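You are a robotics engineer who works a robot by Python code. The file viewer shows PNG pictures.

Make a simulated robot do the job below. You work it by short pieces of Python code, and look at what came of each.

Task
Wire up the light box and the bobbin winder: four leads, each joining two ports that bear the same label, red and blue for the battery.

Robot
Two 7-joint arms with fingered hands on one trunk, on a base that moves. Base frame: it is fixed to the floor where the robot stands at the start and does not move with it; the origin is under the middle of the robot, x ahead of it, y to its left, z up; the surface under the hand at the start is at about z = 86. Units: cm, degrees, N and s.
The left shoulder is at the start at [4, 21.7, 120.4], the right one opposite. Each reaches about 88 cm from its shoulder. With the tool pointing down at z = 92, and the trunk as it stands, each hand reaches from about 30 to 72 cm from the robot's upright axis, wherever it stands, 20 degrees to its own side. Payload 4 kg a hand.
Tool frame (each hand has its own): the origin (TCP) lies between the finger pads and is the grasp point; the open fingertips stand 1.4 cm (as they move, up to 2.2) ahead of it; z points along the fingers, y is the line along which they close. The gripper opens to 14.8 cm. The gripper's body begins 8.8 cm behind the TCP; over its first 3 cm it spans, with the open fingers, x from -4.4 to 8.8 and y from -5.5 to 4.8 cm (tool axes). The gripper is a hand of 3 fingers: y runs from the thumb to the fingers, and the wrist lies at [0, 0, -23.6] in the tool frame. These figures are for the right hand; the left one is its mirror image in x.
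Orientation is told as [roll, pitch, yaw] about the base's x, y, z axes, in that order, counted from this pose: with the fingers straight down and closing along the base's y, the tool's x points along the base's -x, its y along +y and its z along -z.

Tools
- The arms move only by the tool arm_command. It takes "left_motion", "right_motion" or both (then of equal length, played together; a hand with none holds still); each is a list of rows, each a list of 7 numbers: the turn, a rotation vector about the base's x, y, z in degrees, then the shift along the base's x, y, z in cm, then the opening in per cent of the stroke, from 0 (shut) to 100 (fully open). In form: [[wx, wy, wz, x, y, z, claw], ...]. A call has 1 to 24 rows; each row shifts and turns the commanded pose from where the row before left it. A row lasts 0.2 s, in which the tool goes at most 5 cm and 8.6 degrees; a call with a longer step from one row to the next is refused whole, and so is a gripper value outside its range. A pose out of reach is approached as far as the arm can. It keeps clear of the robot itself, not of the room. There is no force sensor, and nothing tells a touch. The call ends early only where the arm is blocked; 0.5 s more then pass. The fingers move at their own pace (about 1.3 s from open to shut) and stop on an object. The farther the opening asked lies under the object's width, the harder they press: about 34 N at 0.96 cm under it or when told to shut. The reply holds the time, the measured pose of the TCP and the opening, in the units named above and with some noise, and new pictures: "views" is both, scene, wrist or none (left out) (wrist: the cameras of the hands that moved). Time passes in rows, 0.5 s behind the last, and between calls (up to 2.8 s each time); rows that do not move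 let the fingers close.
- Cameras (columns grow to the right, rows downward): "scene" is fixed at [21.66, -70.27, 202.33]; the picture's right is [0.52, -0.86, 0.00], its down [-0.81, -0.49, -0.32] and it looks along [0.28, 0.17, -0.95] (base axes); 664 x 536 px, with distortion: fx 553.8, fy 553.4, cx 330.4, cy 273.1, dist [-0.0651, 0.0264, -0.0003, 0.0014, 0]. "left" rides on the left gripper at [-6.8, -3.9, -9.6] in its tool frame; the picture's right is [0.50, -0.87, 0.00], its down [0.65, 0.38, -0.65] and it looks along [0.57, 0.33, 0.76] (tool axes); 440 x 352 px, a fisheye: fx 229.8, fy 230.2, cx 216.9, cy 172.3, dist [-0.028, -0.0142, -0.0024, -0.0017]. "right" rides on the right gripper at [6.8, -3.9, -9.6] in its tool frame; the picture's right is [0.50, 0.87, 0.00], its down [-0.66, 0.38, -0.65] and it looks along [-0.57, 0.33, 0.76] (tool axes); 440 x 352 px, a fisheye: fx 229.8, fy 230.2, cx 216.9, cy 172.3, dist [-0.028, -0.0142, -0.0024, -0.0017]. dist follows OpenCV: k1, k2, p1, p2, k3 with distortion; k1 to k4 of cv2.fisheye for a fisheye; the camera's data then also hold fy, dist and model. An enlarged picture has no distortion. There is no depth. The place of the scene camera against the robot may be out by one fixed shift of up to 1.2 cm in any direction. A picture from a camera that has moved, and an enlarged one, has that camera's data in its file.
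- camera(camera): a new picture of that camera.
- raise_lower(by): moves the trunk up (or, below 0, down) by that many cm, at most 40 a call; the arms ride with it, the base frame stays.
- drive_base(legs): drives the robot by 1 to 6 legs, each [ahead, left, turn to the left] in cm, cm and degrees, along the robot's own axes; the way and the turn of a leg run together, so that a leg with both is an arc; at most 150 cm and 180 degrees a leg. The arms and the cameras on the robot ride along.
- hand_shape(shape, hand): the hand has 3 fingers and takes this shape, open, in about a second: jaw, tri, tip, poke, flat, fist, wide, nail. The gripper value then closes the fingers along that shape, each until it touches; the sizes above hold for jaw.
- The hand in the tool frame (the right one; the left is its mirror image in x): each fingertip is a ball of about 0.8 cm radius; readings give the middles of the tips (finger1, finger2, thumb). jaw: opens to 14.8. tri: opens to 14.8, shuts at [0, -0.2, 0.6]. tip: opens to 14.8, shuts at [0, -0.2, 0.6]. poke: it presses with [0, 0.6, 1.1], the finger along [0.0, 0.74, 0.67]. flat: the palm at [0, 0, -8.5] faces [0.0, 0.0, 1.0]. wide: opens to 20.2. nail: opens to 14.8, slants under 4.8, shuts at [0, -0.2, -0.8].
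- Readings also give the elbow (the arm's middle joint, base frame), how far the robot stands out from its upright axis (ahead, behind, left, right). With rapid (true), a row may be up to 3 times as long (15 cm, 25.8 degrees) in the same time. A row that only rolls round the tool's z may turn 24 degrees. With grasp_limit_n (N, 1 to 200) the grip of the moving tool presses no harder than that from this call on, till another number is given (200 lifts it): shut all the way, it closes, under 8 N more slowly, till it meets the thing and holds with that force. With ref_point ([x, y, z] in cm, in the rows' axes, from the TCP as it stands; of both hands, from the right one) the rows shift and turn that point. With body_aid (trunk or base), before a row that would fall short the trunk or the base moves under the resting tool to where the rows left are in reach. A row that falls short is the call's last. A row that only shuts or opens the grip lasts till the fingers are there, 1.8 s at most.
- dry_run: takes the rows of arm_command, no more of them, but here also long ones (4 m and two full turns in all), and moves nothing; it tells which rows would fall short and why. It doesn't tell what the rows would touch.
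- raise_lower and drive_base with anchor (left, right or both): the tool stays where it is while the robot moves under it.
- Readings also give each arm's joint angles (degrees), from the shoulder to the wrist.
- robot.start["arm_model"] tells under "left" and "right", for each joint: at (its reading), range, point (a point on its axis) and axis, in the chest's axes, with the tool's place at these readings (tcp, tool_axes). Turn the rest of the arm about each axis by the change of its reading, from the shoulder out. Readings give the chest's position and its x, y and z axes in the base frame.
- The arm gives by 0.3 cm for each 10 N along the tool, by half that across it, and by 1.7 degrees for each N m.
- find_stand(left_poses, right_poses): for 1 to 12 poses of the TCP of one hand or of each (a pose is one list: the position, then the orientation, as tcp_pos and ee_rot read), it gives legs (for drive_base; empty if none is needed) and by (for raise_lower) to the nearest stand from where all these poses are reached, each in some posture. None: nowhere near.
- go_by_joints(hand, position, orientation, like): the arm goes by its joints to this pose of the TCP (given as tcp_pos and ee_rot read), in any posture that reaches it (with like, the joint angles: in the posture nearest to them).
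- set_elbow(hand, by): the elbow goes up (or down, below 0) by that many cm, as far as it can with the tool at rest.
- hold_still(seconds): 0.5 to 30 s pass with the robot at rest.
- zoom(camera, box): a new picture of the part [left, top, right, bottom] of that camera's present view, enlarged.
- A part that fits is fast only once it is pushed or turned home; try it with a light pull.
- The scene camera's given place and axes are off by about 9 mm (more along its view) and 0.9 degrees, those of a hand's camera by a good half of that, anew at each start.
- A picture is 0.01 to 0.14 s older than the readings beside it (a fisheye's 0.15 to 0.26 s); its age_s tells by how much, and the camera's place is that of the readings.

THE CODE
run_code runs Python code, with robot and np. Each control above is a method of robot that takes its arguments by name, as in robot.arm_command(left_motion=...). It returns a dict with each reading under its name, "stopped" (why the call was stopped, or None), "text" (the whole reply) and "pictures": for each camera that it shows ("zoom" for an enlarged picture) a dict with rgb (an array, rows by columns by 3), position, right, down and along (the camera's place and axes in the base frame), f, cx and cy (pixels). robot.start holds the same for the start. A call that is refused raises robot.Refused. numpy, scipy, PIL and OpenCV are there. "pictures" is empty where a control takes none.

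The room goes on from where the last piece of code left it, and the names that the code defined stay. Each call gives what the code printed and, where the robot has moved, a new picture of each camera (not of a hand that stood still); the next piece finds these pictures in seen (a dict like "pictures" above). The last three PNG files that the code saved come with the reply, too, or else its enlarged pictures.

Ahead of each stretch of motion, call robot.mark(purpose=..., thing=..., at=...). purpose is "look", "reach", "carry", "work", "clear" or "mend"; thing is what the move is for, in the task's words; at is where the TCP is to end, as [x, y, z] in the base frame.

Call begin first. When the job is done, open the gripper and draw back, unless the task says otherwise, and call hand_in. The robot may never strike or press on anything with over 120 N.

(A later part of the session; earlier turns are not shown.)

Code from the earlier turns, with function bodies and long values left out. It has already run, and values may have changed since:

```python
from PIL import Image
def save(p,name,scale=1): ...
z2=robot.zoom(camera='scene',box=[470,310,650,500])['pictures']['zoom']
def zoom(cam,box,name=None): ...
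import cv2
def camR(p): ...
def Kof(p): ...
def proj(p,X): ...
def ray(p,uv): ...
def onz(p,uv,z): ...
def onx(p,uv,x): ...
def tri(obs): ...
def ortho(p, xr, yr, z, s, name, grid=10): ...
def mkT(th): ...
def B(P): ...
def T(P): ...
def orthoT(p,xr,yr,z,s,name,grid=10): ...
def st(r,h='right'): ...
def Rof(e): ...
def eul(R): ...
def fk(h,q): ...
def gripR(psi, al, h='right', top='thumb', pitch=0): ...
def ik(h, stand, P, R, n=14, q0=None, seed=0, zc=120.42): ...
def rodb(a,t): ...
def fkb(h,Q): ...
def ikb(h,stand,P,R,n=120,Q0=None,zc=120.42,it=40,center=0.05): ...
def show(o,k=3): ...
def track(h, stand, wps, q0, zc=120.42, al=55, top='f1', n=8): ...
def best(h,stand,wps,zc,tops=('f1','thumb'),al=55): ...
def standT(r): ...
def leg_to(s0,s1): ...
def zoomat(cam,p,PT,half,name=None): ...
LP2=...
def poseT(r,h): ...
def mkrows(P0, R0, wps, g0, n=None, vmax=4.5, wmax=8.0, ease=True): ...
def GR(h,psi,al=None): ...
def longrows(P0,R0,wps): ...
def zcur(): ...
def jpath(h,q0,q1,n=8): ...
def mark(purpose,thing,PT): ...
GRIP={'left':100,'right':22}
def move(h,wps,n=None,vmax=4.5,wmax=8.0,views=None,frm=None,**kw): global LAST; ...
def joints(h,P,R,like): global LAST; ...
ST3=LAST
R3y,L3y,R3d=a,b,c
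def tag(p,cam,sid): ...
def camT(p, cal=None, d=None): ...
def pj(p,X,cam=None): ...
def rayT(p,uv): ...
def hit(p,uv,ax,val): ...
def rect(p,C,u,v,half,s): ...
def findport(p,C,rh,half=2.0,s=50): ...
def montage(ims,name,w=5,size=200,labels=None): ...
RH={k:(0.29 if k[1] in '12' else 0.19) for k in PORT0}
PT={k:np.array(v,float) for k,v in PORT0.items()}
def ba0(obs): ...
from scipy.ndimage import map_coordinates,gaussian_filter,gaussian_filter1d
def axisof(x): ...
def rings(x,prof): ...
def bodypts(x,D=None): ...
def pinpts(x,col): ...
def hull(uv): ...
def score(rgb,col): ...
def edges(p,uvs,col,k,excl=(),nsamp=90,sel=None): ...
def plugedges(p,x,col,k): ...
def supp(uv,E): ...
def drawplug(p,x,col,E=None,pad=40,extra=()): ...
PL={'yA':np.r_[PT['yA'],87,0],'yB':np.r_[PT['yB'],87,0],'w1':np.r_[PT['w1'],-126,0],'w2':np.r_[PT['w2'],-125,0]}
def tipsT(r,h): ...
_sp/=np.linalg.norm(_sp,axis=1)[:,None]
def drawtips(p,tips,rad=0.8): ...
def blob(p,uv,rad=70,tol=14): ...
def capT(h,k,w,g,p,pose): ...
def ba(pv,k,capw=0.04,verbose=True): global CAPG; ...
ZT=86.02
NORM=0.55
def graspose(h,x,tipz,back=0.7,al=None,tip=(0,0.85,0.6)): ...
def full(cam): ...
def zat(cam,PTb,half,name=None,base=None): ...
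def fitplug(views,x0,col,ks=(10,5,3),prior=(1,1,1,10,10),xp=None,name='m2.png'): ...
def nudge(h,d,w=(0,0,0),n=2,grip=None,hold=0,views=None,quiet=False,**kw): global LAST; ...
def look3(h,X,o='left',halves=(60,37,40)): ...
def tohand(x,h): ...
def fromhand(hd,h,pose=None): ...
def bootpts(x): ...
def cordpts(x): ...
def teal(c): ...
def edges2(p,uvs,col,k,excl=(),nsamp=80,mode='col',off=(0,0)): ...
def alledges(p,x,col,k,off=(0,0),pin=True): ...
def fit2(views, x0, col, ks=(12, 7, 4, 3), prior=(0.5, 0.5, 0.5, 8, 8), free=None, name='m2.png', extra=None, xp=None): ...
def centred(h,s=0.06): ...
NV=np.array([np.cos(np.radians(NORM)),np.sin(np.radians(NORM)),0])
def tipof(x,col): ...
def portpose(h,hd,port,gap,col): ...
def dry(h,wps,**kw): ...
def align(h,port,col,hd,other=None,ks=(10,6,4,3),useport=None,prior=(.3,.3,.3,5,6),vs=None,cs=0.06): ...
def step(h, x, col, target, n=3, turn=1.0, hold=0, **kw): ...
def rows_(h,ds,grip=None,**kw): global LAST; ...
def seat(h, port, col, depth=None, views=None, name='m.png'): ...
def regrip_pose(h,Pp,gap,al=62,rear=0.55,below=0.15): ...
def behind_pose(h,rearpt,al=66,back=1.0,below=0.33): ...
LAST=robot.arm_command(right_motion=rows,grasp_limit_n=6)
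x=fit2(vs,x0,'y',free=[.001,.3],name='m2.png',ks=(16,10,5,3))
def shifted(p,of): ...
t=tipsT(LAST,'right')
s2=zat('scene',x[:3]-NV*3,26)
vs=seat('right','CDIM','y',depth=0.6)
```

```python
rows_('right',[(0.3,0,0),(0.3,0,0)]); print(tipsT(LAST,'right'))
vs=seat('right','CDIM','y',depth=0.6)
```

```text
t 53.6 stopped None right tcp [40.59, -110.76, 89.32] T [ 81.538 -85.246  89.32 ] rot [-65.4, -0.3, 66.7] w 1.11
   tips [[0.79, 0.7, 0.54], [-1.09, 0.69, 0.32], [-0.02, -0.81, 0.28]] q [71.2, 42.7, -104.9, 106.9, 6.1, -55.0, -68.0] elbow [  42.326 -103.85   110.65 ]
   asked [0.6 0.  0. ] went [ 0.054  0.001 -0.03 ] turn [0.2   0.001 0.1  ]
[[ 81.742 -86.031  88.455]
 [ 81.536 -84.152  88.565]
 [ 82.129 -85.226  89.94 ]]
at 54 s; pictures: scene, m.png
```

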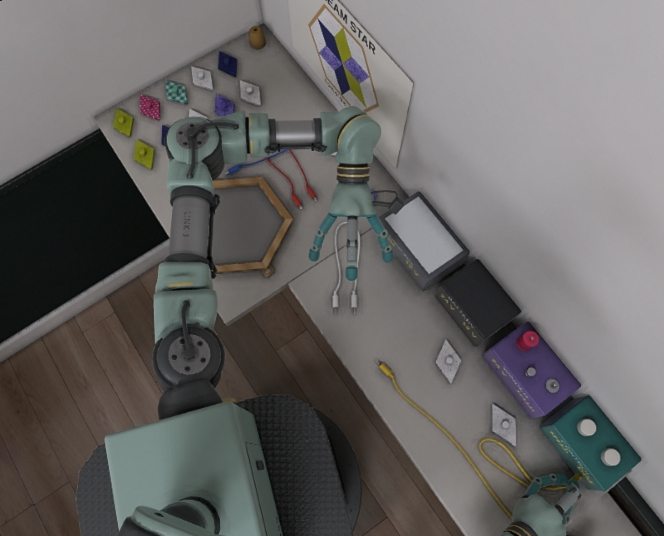

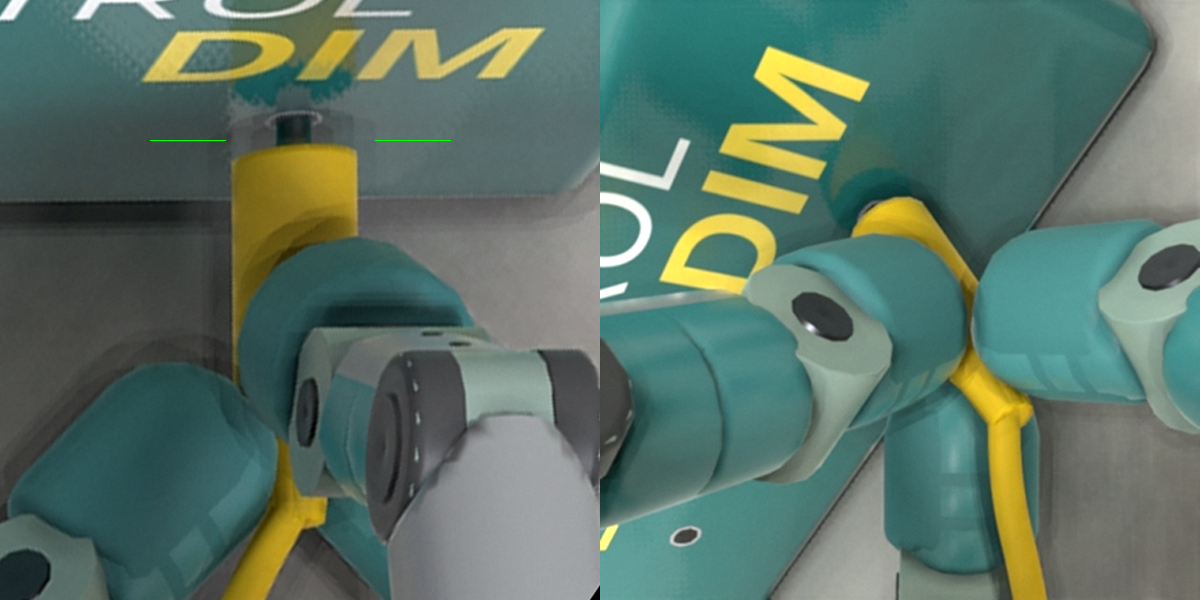

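```python
print(LAST['text'])
print(ST3['chest position'],ST3['chest axes'],ST3['robot x, y, heading'])
x0=np.r_[83.3,-85.2,88.95,NORM,0]
vs2=[vs[1],vs[0]]
for p in vs2: p['tealbg']=True
x=fit2(vs2,x0,'y',free=[.001,.3],name='m2.png',ks=(16,10,5,3),extra=centred('right',0.1)); print(tipsT(LAST,'right')-x[:3])
a=zoom('scene',[535,385,650,500],'z1.png'); b=zoom('right',[110,0,300,190],'z2.png')
```

```text
time_s: 53.6
left_tcp_pos: [53.73, -53.73, 102.29]
left_ee_rot: [-54.8, -0.2, -59.4]
left_grip_width: 14.79
left_shape: jaw
left_fingertips: [[-7.05, 4.12, 0.59], [7.05, 4.13, 0.6], [0.0, -8.17, 0.59]]
left_joint angles: [74.9, 82.2, -81.2, 93.2, -74.2, 111.6, -134.9]
left_elbow: [51.2, -23.59, 118.88]
right_tcp_pos: [40.59, -110.76, 89.32]
right_ee_rot: [-65.4, -0.3, 66.7]
right_grip_width: 1.11
right_shape: jaw
right_fingertips: [[0.79, 0.7, 0.54], [-1.09, 0.69, 0.32], [-0.02, -0.81, 0.28]]
right_joint angles: [71.2, 42.7, -104.9, 106.9, 6.1, -55.0, -68.0]
right_elbow: [-2.79, -112.11, 110.65]
right joints allow a turn about the tool's z of: [280.0, -150.0]
trunk travel left (down, up): [-37.5, 13.1]
robot x, y, heading: [4.33, -58.26, -42.3]
stands out: [64.2, 27.6, 63.8, 51.5]
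chest position: [4.0, -58.29, 120.42]
chest axes: [[0.7407, -0.6719, 0.0008], [0.6719, 0.7407, 0.0002], [-0.0007, 0.0003, 1.0]]
[4.54, -58.43, 120.3] [[0.741, -0.6715, -0.004], [0.6715, 0.741, -0.0018], [0.0041, -0.0014, 1.0]] [4.34, -58.27, -42.3]
plug [ 83.779 -85.141  88.695   1.872   4.135] sd [0.147 0.08  0.113 0.365 1.072] offs [ 0.    -0.    -0.421  0.082] [[26, 0, 4], [42, 21, 1]]
[[-2.038 -0.889 -0.24 ]
 [-2.244  0.989 -0.13 ]
 [-1.65  -0.085  1.245]]
at 54 s; pictures: m2.png, z1.png, z2.png
```

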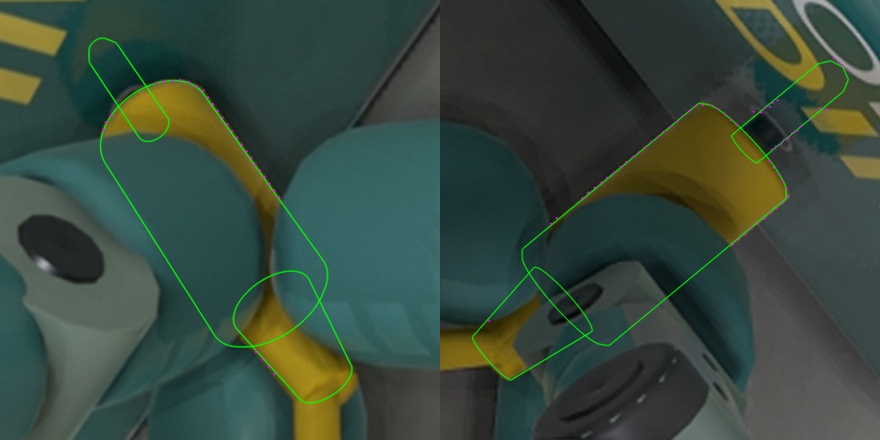

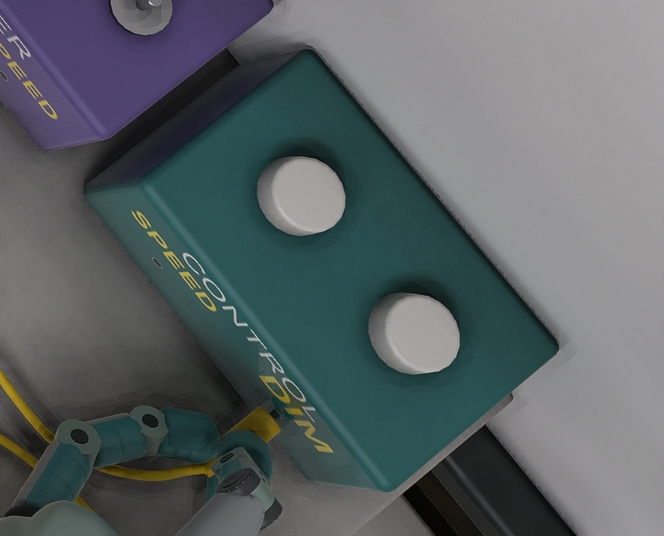

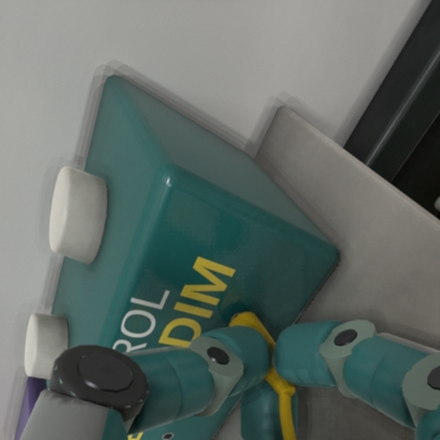

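```python
rows_('right',[(0,0,0.18),(0,0,0.17)]); print(tipsT(LAST,'right'),LAST['chest position'])
vs=seat('right','CDIM','y',depth=0.4)
vs2=[vs[1],vs[0]]
for p in vs2: p['tealbg']=True
x=fit2(vs2,x,'y',free=[.001,.3],name='m2.png',ks=(16,10,5,3),extra=centred('right',0.1)); print(tipsT(LAST,'right')-x[:3])
```

```text
t 54.3 stopped None right tcp [40.96, -110.73, 89.44] T [ 81.865 -85.071  89.44 ] rot [-65.3, -0.2, 66.7] w 1.1
   tips [[0.79, 0.7, 0.54], [-1.09, 0.69, 0.32], [0.03, -0.75, 0.4]] q [71.5, 42.5, -104.9, 106.8, 6.6, -55.0, -68.2] elbow [  42.501 -103.501  110.56 ]
   asked [0.   0.   0.35] went [0.329 0.172 0.12 ] turn [-0.101  0.099  0.   ]
[[ 82.067 -85.856  88.576]
 [ 81.862 -83.978  88.683]
 [ 82.542 -85.099  89.954]] [4.12, -58.3, 120.46]
plug [ 84.193 -84.959  88.759   1.329   4.553] sd [0.119 0.065 0.134 0.615 1.963] offs [ 0.    -0.    -0.351  0.226] [[20, 10, 0], [38, 12, 1]]
[[-2.125 -0.897 -0.183]
 [-2.331  0.981 -0.076]
 [-1.651 -0.14   1.195]]
at 54 s; pictures: scene, right, m.png, m2.png
```

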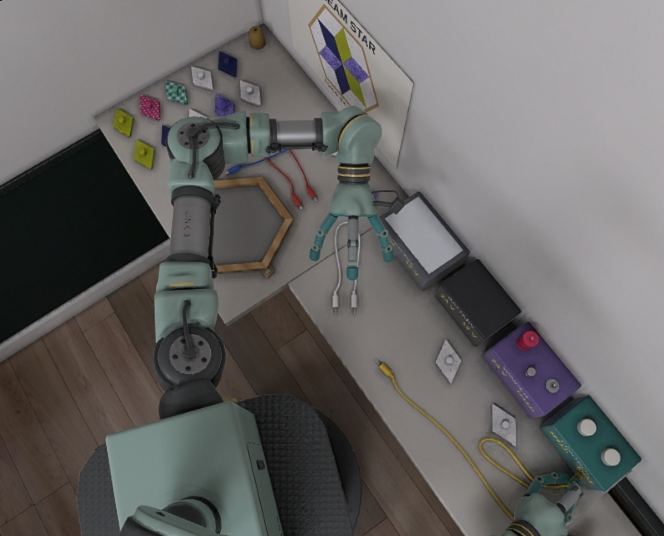

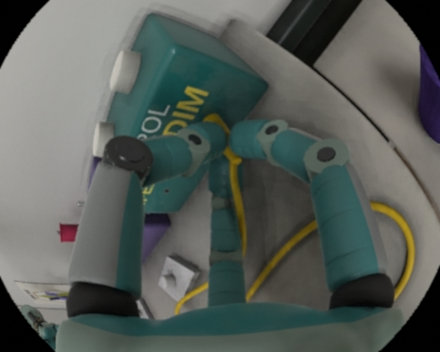

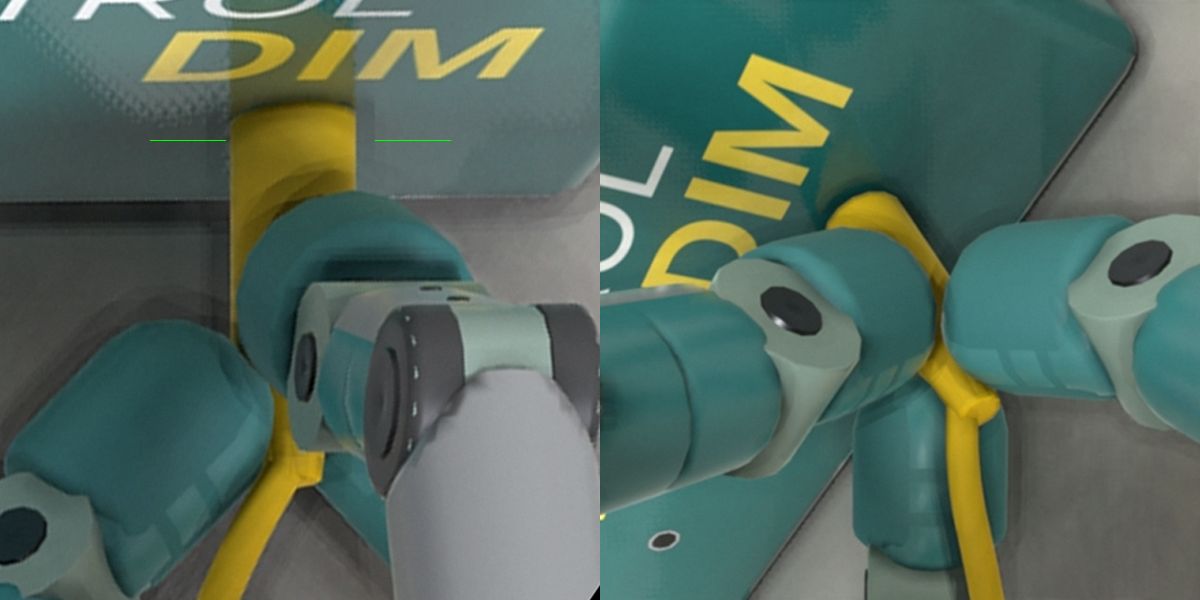

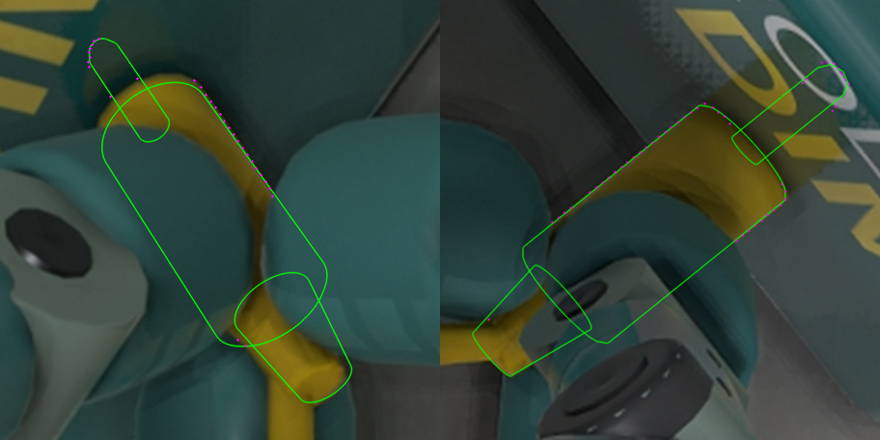

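```python
mark('work','yellow lead',poseT(LAST,'right')[0]-NV*0.6)
rows_('right',[(-0.5,0,0),(-0.5,0,0),(-0.3,0,0),(-0.2,0,0),(0,0,0,18)]); print(tipsT(LAST,'right'),LAST['chest position'])
vs=seat('right','CDIM','y',depth=0.0)
```

```text
t 56.3 stopped None right tcp [40.45, -110.59, 89.83] T [ 81.341 -85.146  89.83 ] rot [-65.9, 0.0, 66.7] w 2.63
   tips [[1.78, 1.07, 0.67], [-1.85, 1.18, 0.59], [0.01, -2.15, 0.65]] q [70.9, 43.8, -104.5, 109.1, 5.8, -56.6, -67.8] elbow [  41.825 -103.927  110.49 ]
   asked [-1.5  0.   0. ] went [-0.524 -0.071  0.39 ] turn [-0.197 -0.601 -0.001]
[[ 81.525 -86.925  88.58 ]
 [ 81.389 -83.296  88.512]
 [ 82.813 -85.149  91.527]] [4.5, -58.43, 120.55]
at 56 s; pictures: scene, right, m.png
```

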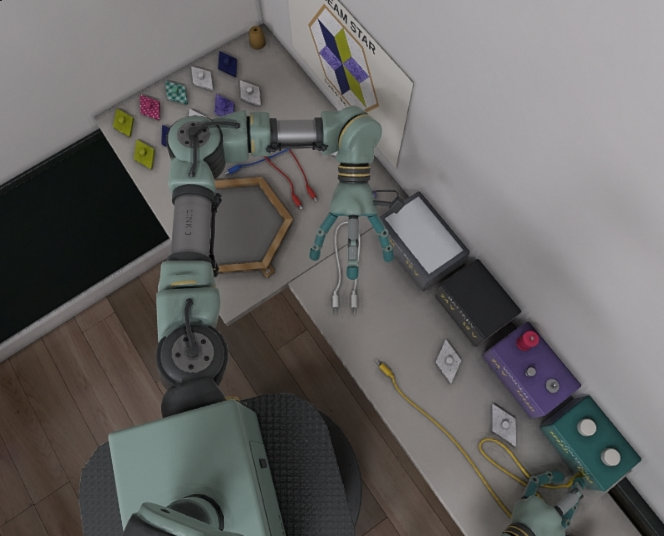

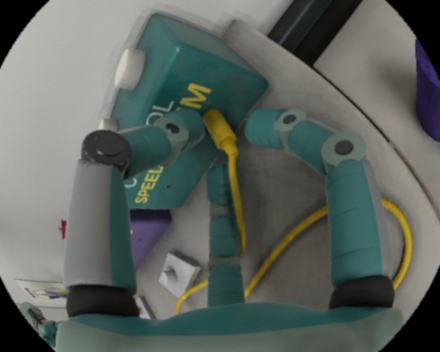

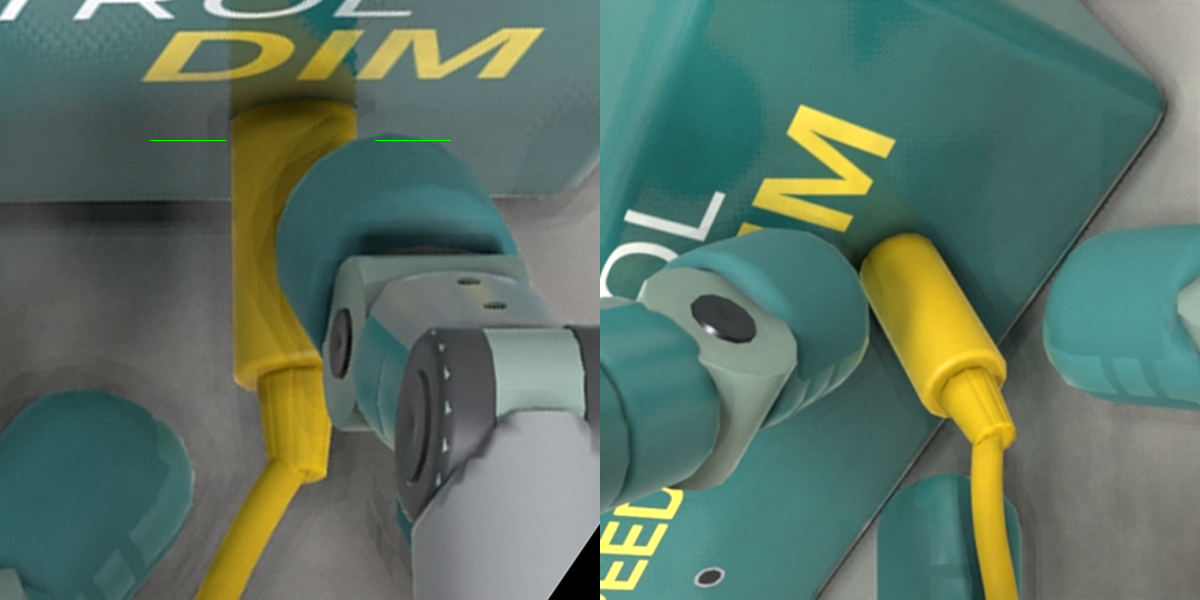

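```python
def move2(wl,wr,n,**kw):
    global LAST
    a={'left_motion':mkrows(*poseT(LAST,'left'),wl,GRIP['left'],n=n),'right_motion':mkrows(*poseT(LAST,'right'),wr,GRIP['right'],n=n)}
    t=robot.dry_run(**a)['text']
    if not t.startswith('every'): print(t); return False
    LAST=robot.arm_command(**a,**kw); GRIP['left']=wl[-1][2];GRIP['right']=wr[-1][2]; st(LAST,'left');st(LAST,'right'); return True
AL=53
P,R=graspose('left',PL['w1'],ZT+2.4,back=0.6); print(P)
P0,_=poseT(LAST,'left'); Pr,Rr=poseT(LAST,'right')
mark('reach','white lead',P-[0,0,1.6]); GRIP['left']=17
ok=move2([(P0*0.4+P*0.6+[0,0,1.0],R,17),(P,R,17)],[(Pr+[-1.5,0,2.0],Rr,18),(Pr+[-5,-2,8],GR('right',12,58),18),((74,-92,101),GR('right',30),18)],n=11)
print(tipsT(LAST,'left'))
a=zat('left',PL['w1'][:3],62); c=zat('scene',PL['w1'][:3],26)
x=fit2([a,c],PL['w1'],'w',free=[.001,.3],prior=(.5,.5,.08,3,.5),name='m.png')
```

```text
[ 69.775 -30.889  89.46 ]
t 60.8 stopped None left tcp [51.49, -56.35, 89.23] T [ 69.743 -31.023  89.23 ] rot [-53.0, 0.2, -60.0] w 2.48
   tips [[-1.77, 1.0, 0.63], [1.72, 1.02, 0.63], [0.0, -1.98, 0.64]] q [60.9, 76.1, -85.5, 93.2, -69.8, 90.1, -135.0] elbow [ 58.619  -2.839 114.93 ]
t 60.8 stopped None right tcp [31.07, -114.15, 100.92] T [ 74.171 -92.164 100.92 ] rot [-53.0, 0.0, 96.5] w 2.63
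   tips [[1.78, 1.07, 0.67], [-1.85, 1.18, 0.59], [0.01, -2.15, 0.65]] q [36.7, 43.6, -15.6, 106.5, 101.0, -88.6, -171.7] elbow [  33.588 -102.681  100.68 ]
[[ 71.223 -31.992  88.046]
 [ 68.421 -29.911  88.042]
 [ 68.736 -32.396  90.426]]
plug [  69.455  -31.324   86.639 -126.173   -0.474] sd [0.053 0.021 0.068 0.425 0.462] offs [-0.     0.     0.05   0.036] [[49, 32, 12], [12, 42, 2]]
at 61 s; pictures: scene, right, left, m.png
```

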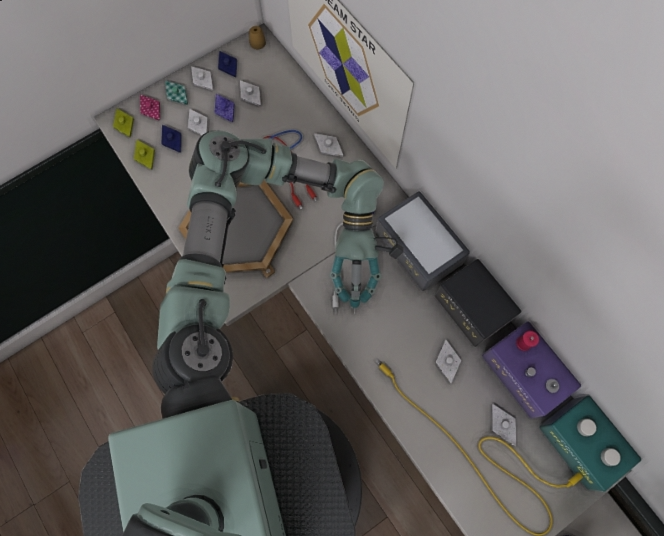

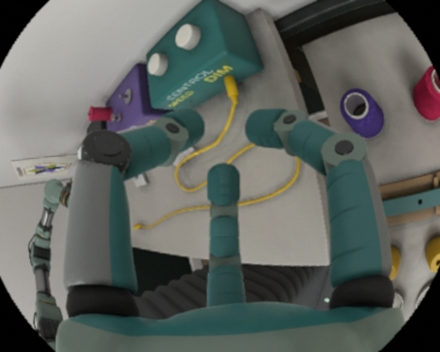

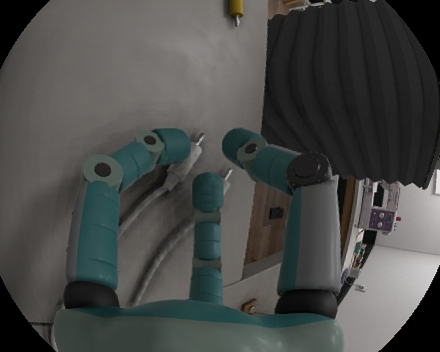

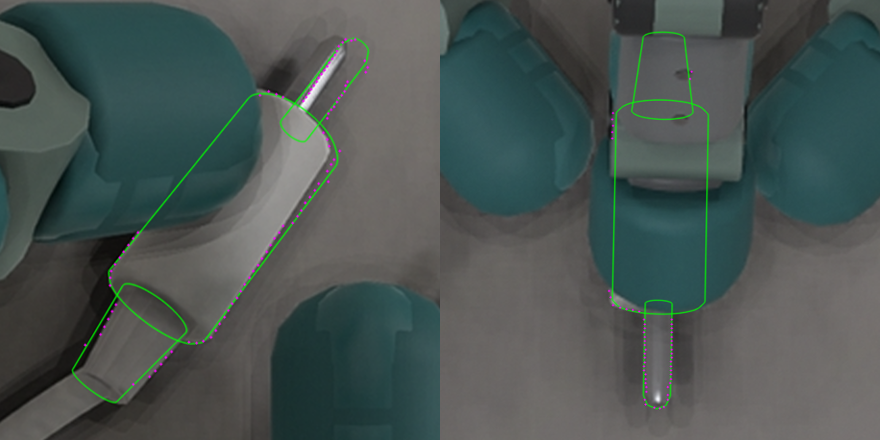

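```python
def pick(h,x,back=0.6,lim=6,g=6,tipz=0.70):
    global LAST
    P,R=graspose(h,x,ZT+tipz,back=back,tip=(0,0.8,0.6)); P0,Rc=poseT(LAST,h)
    rows=mkrows(P0,Rc,[(P+[0,0,0.12],R,GRIP[h])],GRIP[h],n=3)+[[0,0,0,0,0,-0.06,12],[0,0,0,0,0,-0.06,9],[0,0,0,0,0,0,g]]
    LAST=robot.arm_command(**{h+'_motion':rows},grasp_limit_n=lim); GRIP[h]=g; st(LAST,h); print(P); print(tipsT(LAST,h))
def inhand(h,x0,col,other=None,ks=(14,8,4,3),prior=(.4,.4,.4,6,8),cs=0.08):
    vs=[zat(h,x0[:3],55),zat('scene',x0[:3],26)]+([zat(other,x0[:3],36)] if other else [])
    x=fit2(vs,x0,col,free=[.001]+[.25]*(len(vs)-1),prior=prior,ks=ks,extra=centred(h,cs),name='m.png')
    print('tips-plug (fwd,left,up)',(tipsT(LAST,h)-x[:3])@mkT(x[3])); print('inhand',tohand(x,h)); return x,vs
pick('left',x)
x,vs=inhand('left',x+[0,0,0.15,0,0],'w')
```

```text
t 69.1 stopped None left tcp [51.51, -56.25, 87.86] T [ 69.721 -30.923  87.86 ] rot [-53.0, 0.2, -60.0] w 1.45
   tips [[-1.19, 0.4, 0.45], [1.15, 0.44, 0.38], [-0.09, -0.85, 0.3]] q [59.4, 75.2, -85.8, 91.7, -69.5, 89.1, -136.4] elbow [ 58.95   -3.546 114.5  ]
[ 69.808 -30.841  87.72 ]
[[ 70.607 -31.724  87.266]
 [ 68.771 -30.271  87.284]
 [ 69.35  -31.582  88.358]]
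plug [  69.403  -31.409   86.874 -124.478    2.188] sd [0.059 0.018 0.072 0.328 0.614] offs [-0.     0.    -0.03   0.085] [[21, 34, 10], [28, 44, 2]]
tips-plug (fwd,left,up) [[-0.422  1.171  0.392]
 [-0.581 -1.165  0.41 ]
 [ 0.173  0.054  1.484]]
inhand (array([-0.035,  0.439,  1.057]), array([-0.033, -0.632,  0.775]))
at 69 s; pictures: scene, left, m.png
```

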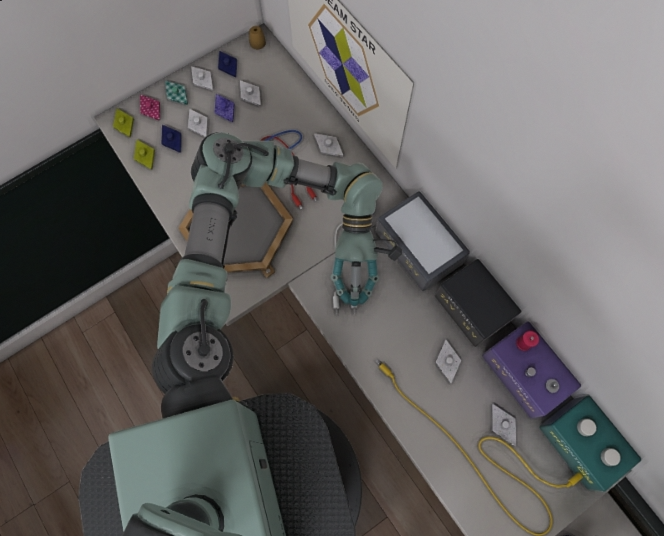

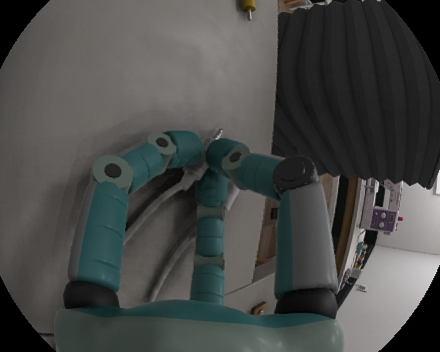

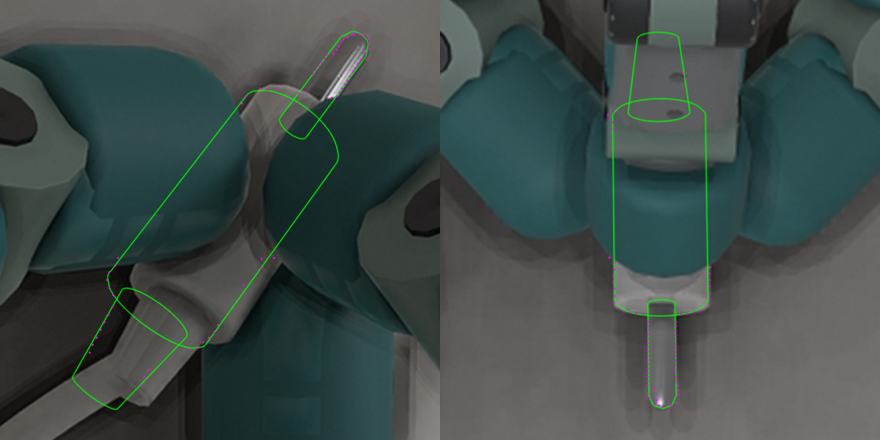

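```python
def outline(p,x,col,cm):
    b,n,o,c=[pj(p,q,cm) for q in (bodypts(x),pinpts(x,col),bootpts(x),cordpts(x))]; out=[]
    Hs=[hull(q) for q in (b,n,o,c)]
    for H,ex,ns in ((Hs[0],(Hs[1],Hs[2]),70),(Hs[1],(Hs[0],),30),(Hs[2],(Hs[0],Hs[3]),30)):
        H=H.astype(float);Hc=np.vstack([H,H[:1]]); cc=np.r_[0,np.cumsum(np.linalg.norm(np.diff(Hc,axis=0),axis=1))]
        s=np.linspace(0,cc[-1],ns,endpoint=False); idx=np.searchsorted(cc,s,side='right')-1
        P=np.c_[np.interp(s,cc,Hc[:,0]),np.interp(s,cc,Hc[:,1])]; tg=np.diff(Hc,axis=0)[idx]; N=np.c_[tg[:,1],-tg[:,0]]/np.linalg.norm(tg,axis=1)[:,None]
        N*=np.sign(((P-H.mean(0))*N).sum(1))[:,None]
        keep=[all(cv2.pointPolygonTest(e,(float(q[0]),float(q[1])),True)<-2 for e in ex) for q in P]
        out.append(np.c_[P,N][keep])
    return out
def coarse(p,x0,col,R=26,pitches=range(-15,16,3),yaws=(0,)):
    img=gaussian_filter(p['rgb'].astype(np.float32),(1.3,1.3,0)); gy,gx=np.gradient(img,axis=(0,1)); tl=teal(img)&(img.max(-1)>18)
    isp=(score(img,col)>0.25) if col!='w' else ((np.ptp(img,axis=-1)<0.2*img.max(-1))&(img.max(-1)>50))
    cm=camT(p); h,w=tl.shape; du,dv=np.meshgrid(np.arange(-R,R+1,2),np.arange(-R,R+1,2)); du=du.ravel();dv=dv.ravel(); best=(-1e9,)
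    for dp in pitches:
      for dy in yaws:
        x=np.array(x0,float); x[4]+=dp; x[3]+=dy; sc=np.zeros(len(du))
        for part,E in enumerate(outline(p,x,col,cm)):
            if not len(E): continue
            ix=lambda k:(np.clip(np.round(E[:,1,None]-k*E[:,3,None]+dv),0,h-1).astype(int),np.clip(np.round(E[:,0,None]-k*E[:,2,None]+du),0,w-1).astype(int))
            i0,i1=ix(0),ix(4); gn=np.abs(gx[i0]*E[:,2,None,None]+gy[i0]*E[:,3,None,None]).mean(-1); gt=np.abs(-gx[i0]*E[:,3,None,None]+gy[i0]*E[:,2,None,None]).mean(-1)
            ok=(isp[i1] if part!=1 else ~tl[i1])
            sc+=(np.clip(gn-1.5*gt,0,3.5)*ok-(0.0 if col=='w' or part==1 else 2.0)*isp[ix(-5)]).sum(0)
        sc-=0.02*(du**2+dv**2)*0.5+0.05*dp**2
        j=sc.argmax()
        if sc[j]>best[0]: best=(sc[j],x,du[j],dv[j])
    _,x,a,b=best; o,d=rayT(p,pj(p,x[:3])[0]+[a,b]); dist=np.linalg.norm(x[:3]-o); x[:3]=o+d*dist
    print('coarse',round(float(best[0])),x,a,b); return x,d
def coarse_c(h,p,x0,col,**kw):
    x,d=coarse(p,x0,col,**kw); f=centred(h,1.0); e0=f(x)[0]; y=x.copy(); y[:3]+=d; k=f(y)[0]-e0; x[:3]-=d*e0/k; return x
def inhand(h,x0,col,other=None,ks=(6,4,3,3),prior=(.4,.4,.4,6,8),cs=0.08,vs=None):
    vs=vs or [zat(h,x0[:3],55),zat('scene',x0[:3],26)]+([zat(other,x0[:3],36)] if other else [])
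    x0=coarse_c(h,vs[0],x0,col)
    x=fit3(vs,x0,col,prior=prior,ks=ks,extra=centred(h,cs),name='m.png')
    print('tips-plug (fwd,left,up)',(tipsT(LAST,h)-x[:3])@mkT(x[3])); print('inhand',tohand(x,h)); return x,vs
def fit3(vs,x0,col,**kw):
    # pre-shift the other views by a coarse search, then fit
    qs=[vs[0]];pre=[np.zeros(2)]
    for p in vs[1:]:
        y,_=coarse(p,x0,col,R=30,pitches=(0,),yaws=(-4,-2,0,2,4)); of=pj(p,y[:3])[0]-pj(p,x0[:3])[0]; qs.append(shifted(p,of)); pre.append(of)
    x=fit2(qs,x0,col,free=[.001]+[.3]*(len(vs)-1),**kw); fit2.offs=[a+b for a,b in zip(fit2.offs,pre)]; return x
x,vs=inhand('left',x,'w',vs=vs)
```

```text
coarse 134 [  69.262  -31.499   86.996 -124.478   -3.812] 12 -4
coarse 136 [  69.259  -31.478   87.086 -122.478   -3.812] -4 2
plug [  69.342  -31.483   87.067 -124.994   -4.408] sd [0.075 0.022 0.09  0.326 0.819] offs [0.    0.    0.075 0.012] [[15, 24, 12], [26, 45, 1]]
tips-plug (fwd,left,up) [[-0.528  1.175  0.198]
 [-0.665 -1.163  0.217]
 [ 0.078  0.063  1.291]]
inhand (array([-0.029,  0.227,  1.016]), array([-0.025, -0.539,  0.842]))
at 69 s; pictures: m.png
```

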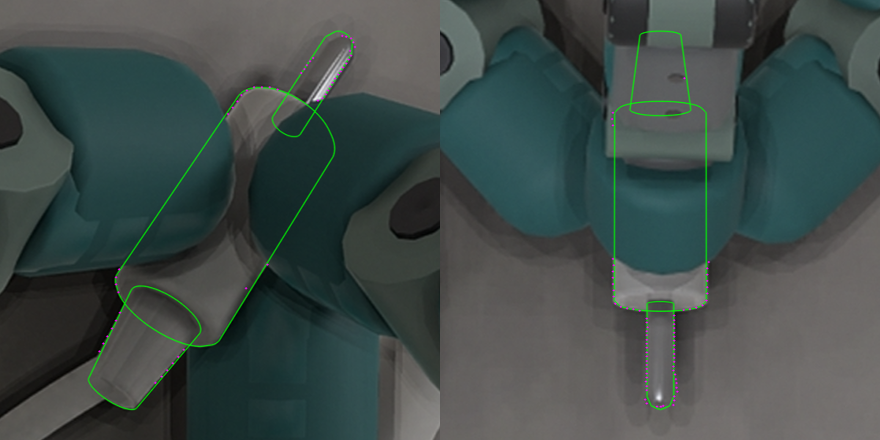

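```python
HD=tohand(x,'left')
def triT(obs):
    A=np.zeros((3,3));b=np.zeros(3)
    for p,uv in obs:
        o,d=rayT(p,uv);M=np.eye(3)-np.outer(d,d);A+=M;b+=M@o
    return np.linalg.solve(A,b)
tag(z2,'scene',None)
print('knob1',triT([(z2,(35,137)),(R3d,(124,260))]),'knob2',triT([(z2,(191,317)),(LP2['WSP'],(428,371))]))
AL=55
P,R=portpose('left',HD,PT['WSP'],1.2,'w'); print(P)
P0,Rc=poseT(LAST,'left')
wps=[(P0+[0,0,1.5],Rc,6),((70,-36,94),GR('left',-122),6),((72,-50,97),GR('left',-103),6),((74,-62,97),GR('left',-70),6),((76,-67,96),GR('left',-35),6),(P+[-1.8,0,2.5],GR('left',-4,59),6),(P,R,6)]
dry('left',wps,vmax=3.8,wmax=7.5)
print(robot.dry_run(left_motion=longrows(P0,Rc,wps+[(P+NV*2.5,R,6)]))['text'])
```

```text
knob1 [ 78.169 -52.884  87.682] knob2 [ 79.324 -69.386  87.784]
[ 79.922 -67.764  89.896]
22 every row is in reach
every row is in reach
left fingertips at the last pose, as now bent (base frame): [[49.1, -94.1, 89.4], [48.2, -96.2, 89.4], [49.2, -95.4, 90.6]]
at 69 s; pictures: scene
```

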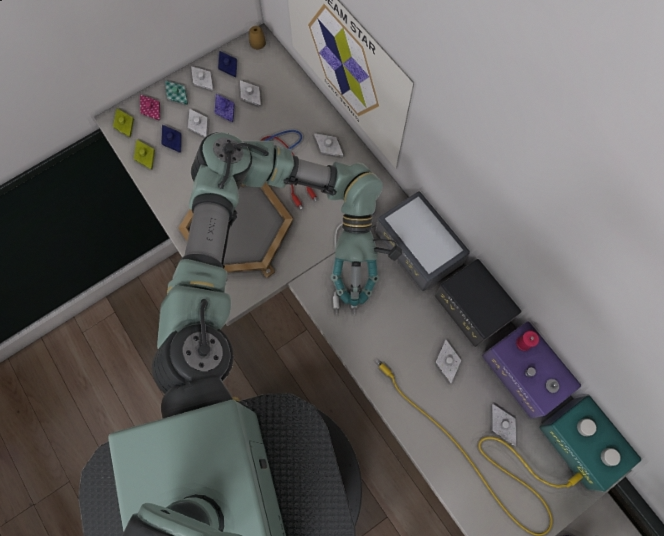

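```python
def align(h,port,col,hd,other=None,ks=(6,4,3,3),useport=None,prior=(.3,.3,.3,5,6),vs=None,cs=0.06,R=26):
    x0=fromhand(hd,h); C=(x0[:3]+tipof(x0,col))/2
    if vs is None:
        w=zat(h,x0[:3]+axisof(x0)*1.0,62); s=zat('scene',C+NV*0.3,26); vs=[w,s]+([zat(other,C,36)] if other else [])
    for p in vs: p['tealbg']=port[0]=='C'
    x0=coarse_c(h,vs[0],x0,col,R=R,pitches=range(-12,13,3))
    x=fit3(vs,x0,col,ks=ks,extra=centred(h,cs),prior=prior,name=None); offs=fit2.offs
    A=np.zeros((3,3));b=np.zeros(3);ims=[];pim=[]
    for i,(p,of) in enumerate(zip(vs,offs)):
        uv,Pp,sc,im=findport(p,PT[port],RH[port],half=1.1,s=70); pim.append(im)
        q=shifted(p,of); o,d=rayT(q,uv); M=np.eye(3)-np.outer(d,d)
        ok=sc>0.42 if useport is None else useport[i]
        if ok: A+=M/0.02**2;b+=M@o/0.02**2
        print('  view',p['cam'],'port',Pp,'score %.2f'%sc,'used' if ok else 'NOT used')
        ims.append(drawplug(q,x,col,np.vstack(alledges(q,x,col,3)),pad=110))
    Pp=np.linalg.solve(A+np.eye(3)/0.4**2,b+PT[port]/0.4**2); tip=tipof(x,col); rel=mkT(NORM).T@(Pp-tip)
    print('port',Pp,'tip',tip,'port-tip (ahead,left,up)',rel,'yaw err %.1f pitch %.1f'%(x[3]-NORM,x[4])); print('inhand',tohand(x,h),'tips-plug',((tipsT(LAST,h)-x[:3])@mkT(x[3])).round(2).tolist())
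    montage(ims,'m.png',w=len(ims),size=600 if len(ims)<3 else 480); montage(pim,'m2.png',w=len(pim),size=160)
    return x,Pp,rel,vs
mark('carry','white lead',P); move('left',wps,vmax=3.8,wmax=7.5)
x,Pp,rel,vs=align('left','WSP','w',HD)
```

```text
t 76.3 stopped None left tcp [46.3, -94.27, 89.97] T [ 80.168 -67.849  89.97 ] rot [-57.5, -0.4, 65.6] w 1.44
   tips [[-1.19, 0.4, 0.45], [1.09, 0.46, 0.52], [-0.09, -0.85, 0.3]] q [86.3, 0.8, -120.6, 103.9, 76.7, -124.3, -3.5] elbow [ 71.743 -46.366 116.77 ]
   err [ 0.246 -0.085  0.074] [ 0.369 -0.102  0.067]
coarse 117 [ 81.016 -67.503  89.084   0.616   6.106] -12 -16
coarse 67 [ 80.919 -67.838  88.617  -3.384   6.106] -12 14
plug [ 81.327 -67.745  88.676   0.835   7.965] sd [0.06  0.047 0.079 0.575 1.241] offs [-0.    -0.    -0.031  0.016] [[19, 22, 14], [12, 38, 12]]
  view left port [ 84.554 -67.337  89.246] score 0.65 used
  view scene port [ 84.554 -67.693  89.184] score 0.55 used
port [ 85.102 -67.687  88.708] tip [ 83.998 -67.706  89.05 ] port-tip (ahead,left,up) [ 1.104  0.008 -0.341] yaw err 0.3 pitch 8.0
inhand (array([-0.112,  0.471,  1.671]), array([-0.029, -0.649,  0.761])) tips-plug [[-0.96, 1.1, 0.72], [-1.0, -1.18, 0.62], [-0.45, -0.02, 1.85]]
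at 76 s; pictures: scene, left, m.png, m2.png
```

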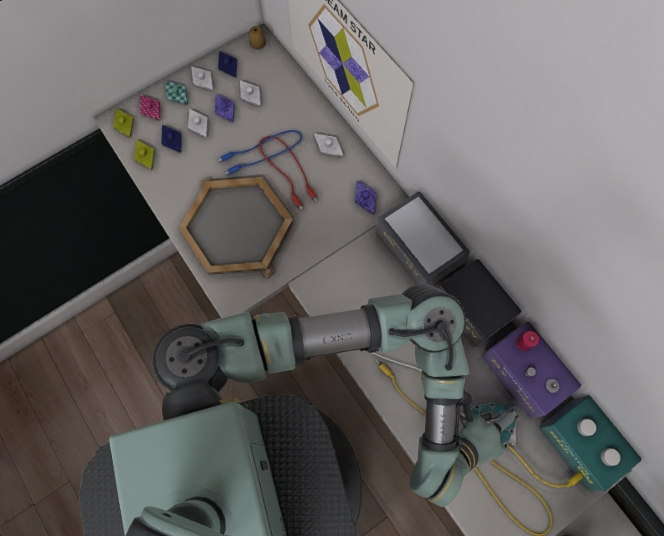

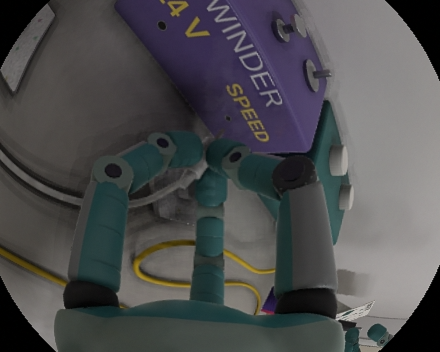

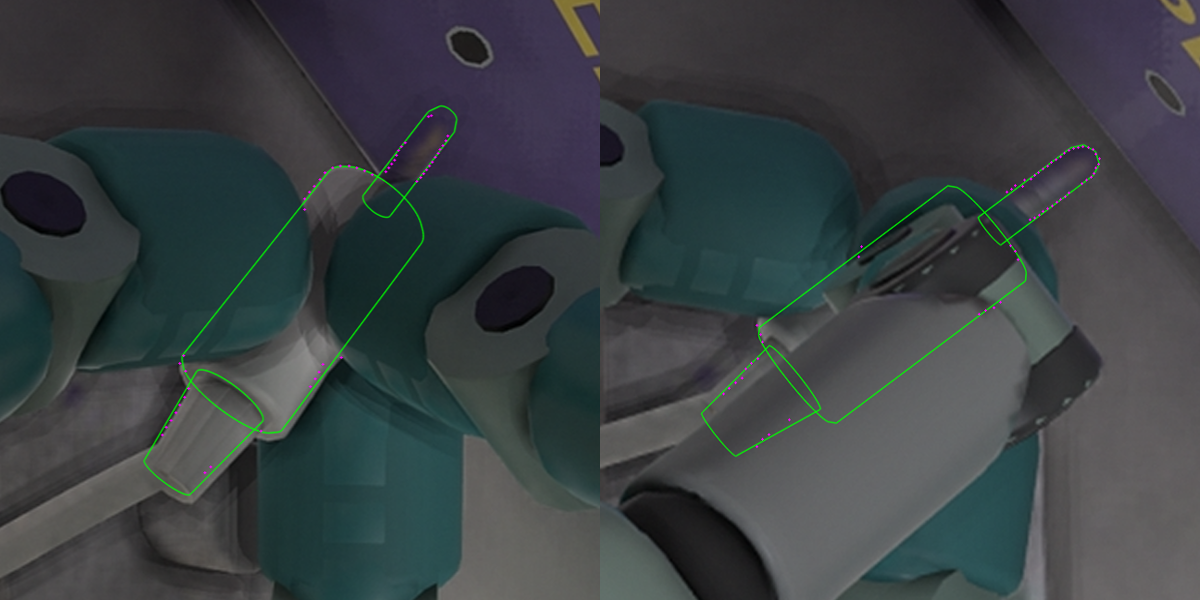

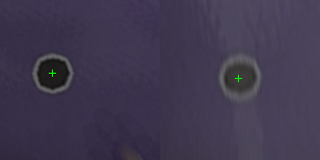

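```python
def thumbmask(h,p):
    P,R=poseT(LAST,h); t=np.array(LAST[h+'_fingertips'][2]); J=[t+[0,-0.15,0.1],t+[0,-1.7,-1.4],np.array([0,-5.2,-3.8]),np.array([0,-3.6,-9.])]; rad=[1.0,1.2,1.35,1.3]
    S_=[pj(p,P+R@j+_sp[:200]*r) for j,r in zip(J,rad)]
    return [np.vstack(S_[i:i+2]) for i in range(3)]
def alledges(p,x,col,k,off=(0,0),pin=True):
    b,n,o,c=[pj(p,q) for q in (bodypts(x),pinpts(x,col),bootpts(x),cordpts(x))]
    m=thumbmask(p['mask'],p) if p.get('mask') and col=='w' else []
    return [edges2(p,b,col,k,[n,o]+m,90,off=off),edges2(p,n,col,min(k,6),[b],60,'pin',off=off) if pin else np.zeros((0,4)),edges2(p,o,col,k,[b,c]+m,40,off=off)]
_zat=zat
MASKH=['left']
def zat(cam,PTb,half,name=None,base=None):
    p=_zat(cam,PTb,half,name,base)
    if cam=='scene': p['mask']=MASKH[0]
    return p
vs[1]['mask']='left'
x,Pp,rel,vs=align('left','WSP','w',tohand(x,'left'),vs=vs,ks=(8,6,5,4,3),R=8); HD=tohand(x,'left')
```

```text
coarse 112 [ 81.251 -67.776  88.648   0.835   7.965] -2 4
coarse 70 [ 81.022 -67.837  88.636  -3.165   7.965] -6 10
plug [ 81.397 -67.781  88.577  -1.338   5.533] sd [0.062 0.047 0.078 0.645 1.288] offs [ 0.    -0.    -0.218  0.018] [[19, 26, 11], [5, 38, 7]]
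  view left port [ 84.554 -67.337  89.246] score 0.65 used
  view scene port [ 84.554 -67.693  89.184] score 0.55 used
port [ 85.159 -67.766  88.626] tip [ 84.081 -67.844  88.837] port-tip (ahead,left,up) [ 1.079  0.067 -0.211] yaw err -1.9 pitch 5.5
inhand (array([-0.076,  0.516,  1.784]), array([ 0.009, -0.616,  0.788])) tips-plug [[-1.07, 1.1, 0.82], [-1.02, -1.18, 0.72], [-0.52, -0.0, 1.95]]
at 76 s; pictures: m.png, m2.png
```

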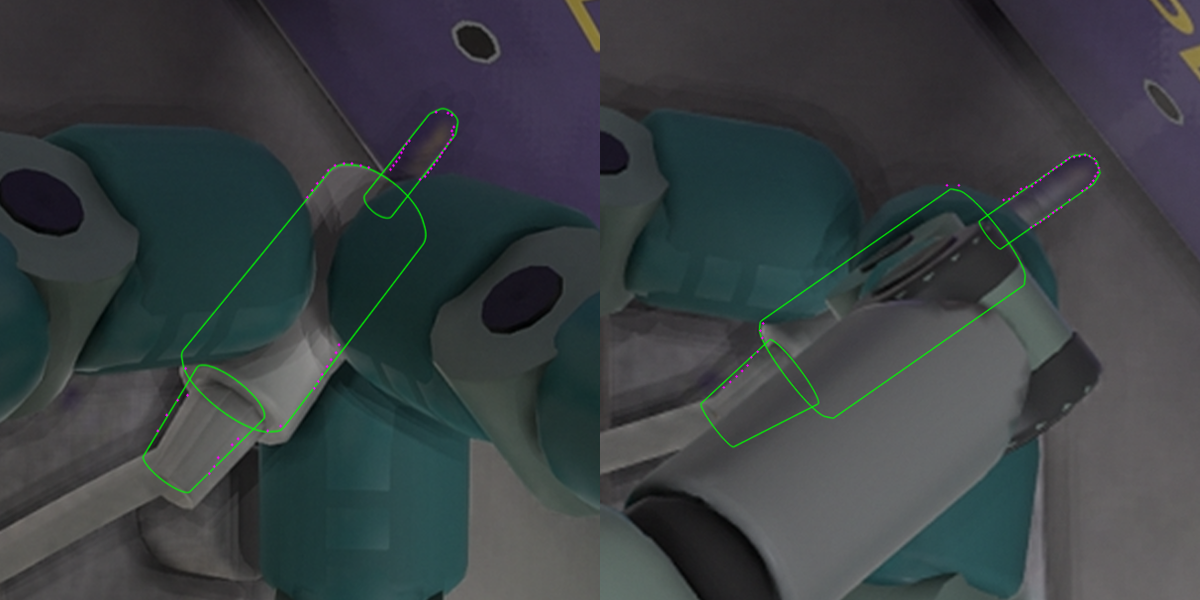

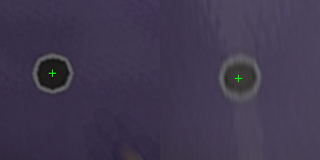

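```python
def nearmask(h,p):
    P,R=poseT(LAST,h); out=[]
    for k in (0,2):
        t=np.array(LAST[h+'_fingertips'][k]); a=np.radians([30,150,-90][k]); e=np.array([np.cos(a)*(1 if h=='right' else -1),np.sin(a),0])
        out.append(np.vstack([pj(p,P+R@j+_sp[:300]*r) for j,r in ((t+e*0.12+[0,0,0.1],1.0),(t+e*1.6+[0,0,-1.3],1.25))]))
    return out
def alledges(p,x,col,k,off=(0,0),pin=True):
    b,n,o,c=[pj(p,q) for q in (bodypts(x),pinpts(x,col),bootpts(x),cordpts(x))]; m=[]
    if p.get('mask') and col=='w': m=thumbmask(p['mask'],p)
    if p['cam']==MASKH[0]: m=nearmask(p['cam'],p); p['tealbg']=True
    return [edges2(p,b,col,k,[n,o]+m,110,off=off),edges2(p,n,col,min(k,6),[b],60,'pin',off=off) if pin else np.zeros((0,4)),edges2(p,o,col,k,[b,c]+m,50,off=off)]
x0=x.copy(); o,d=rayT(vs[0],pj(vs[0],x[:3])[0]+[1,4]); x0[:3]=o+d*(np.linalg.norm(x[:3]-o)-0.35); x0[3:]=(0.8,8)
x=fit3(vs,x0,'w',ks=(7,5,4,3,3),extra=centred('left',0.15),prior=(.4,.4,.4,5,6),name='m2.png'); print((tipsT(LAST,'left')-x[:3])@mkT(x[3]))
montage([np.clip(p['rgb'][:, :] *1.8,0,255).astype(np.uint8)[:, (p['rgb'].shape[1]-p['rgb'].shape[0])//2:(p['rgb'].shape[1]+p['rgb'].shape[0])//2] for p in vs],'m.png',w=2,size=660)
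```

```text
coarse 68 [ 80.932 -67.818  88.789  -3.2     8.   ] -6 14
plug [ 81.181 -67.672  88.823  -0.774   4.339] sd [0.077 0.073 0.108 0.503 1.309] offs [-0.    -0.    -0.042 -0.054] [[26, 25, 9], [4, 39, 9]]
[[-0.845  1.003  0.576]
 [-0.819 -1.276  0.472]
 [-0.3   -0.105  1.703]]
at 76 s; pictures: m2.png, m.png
```

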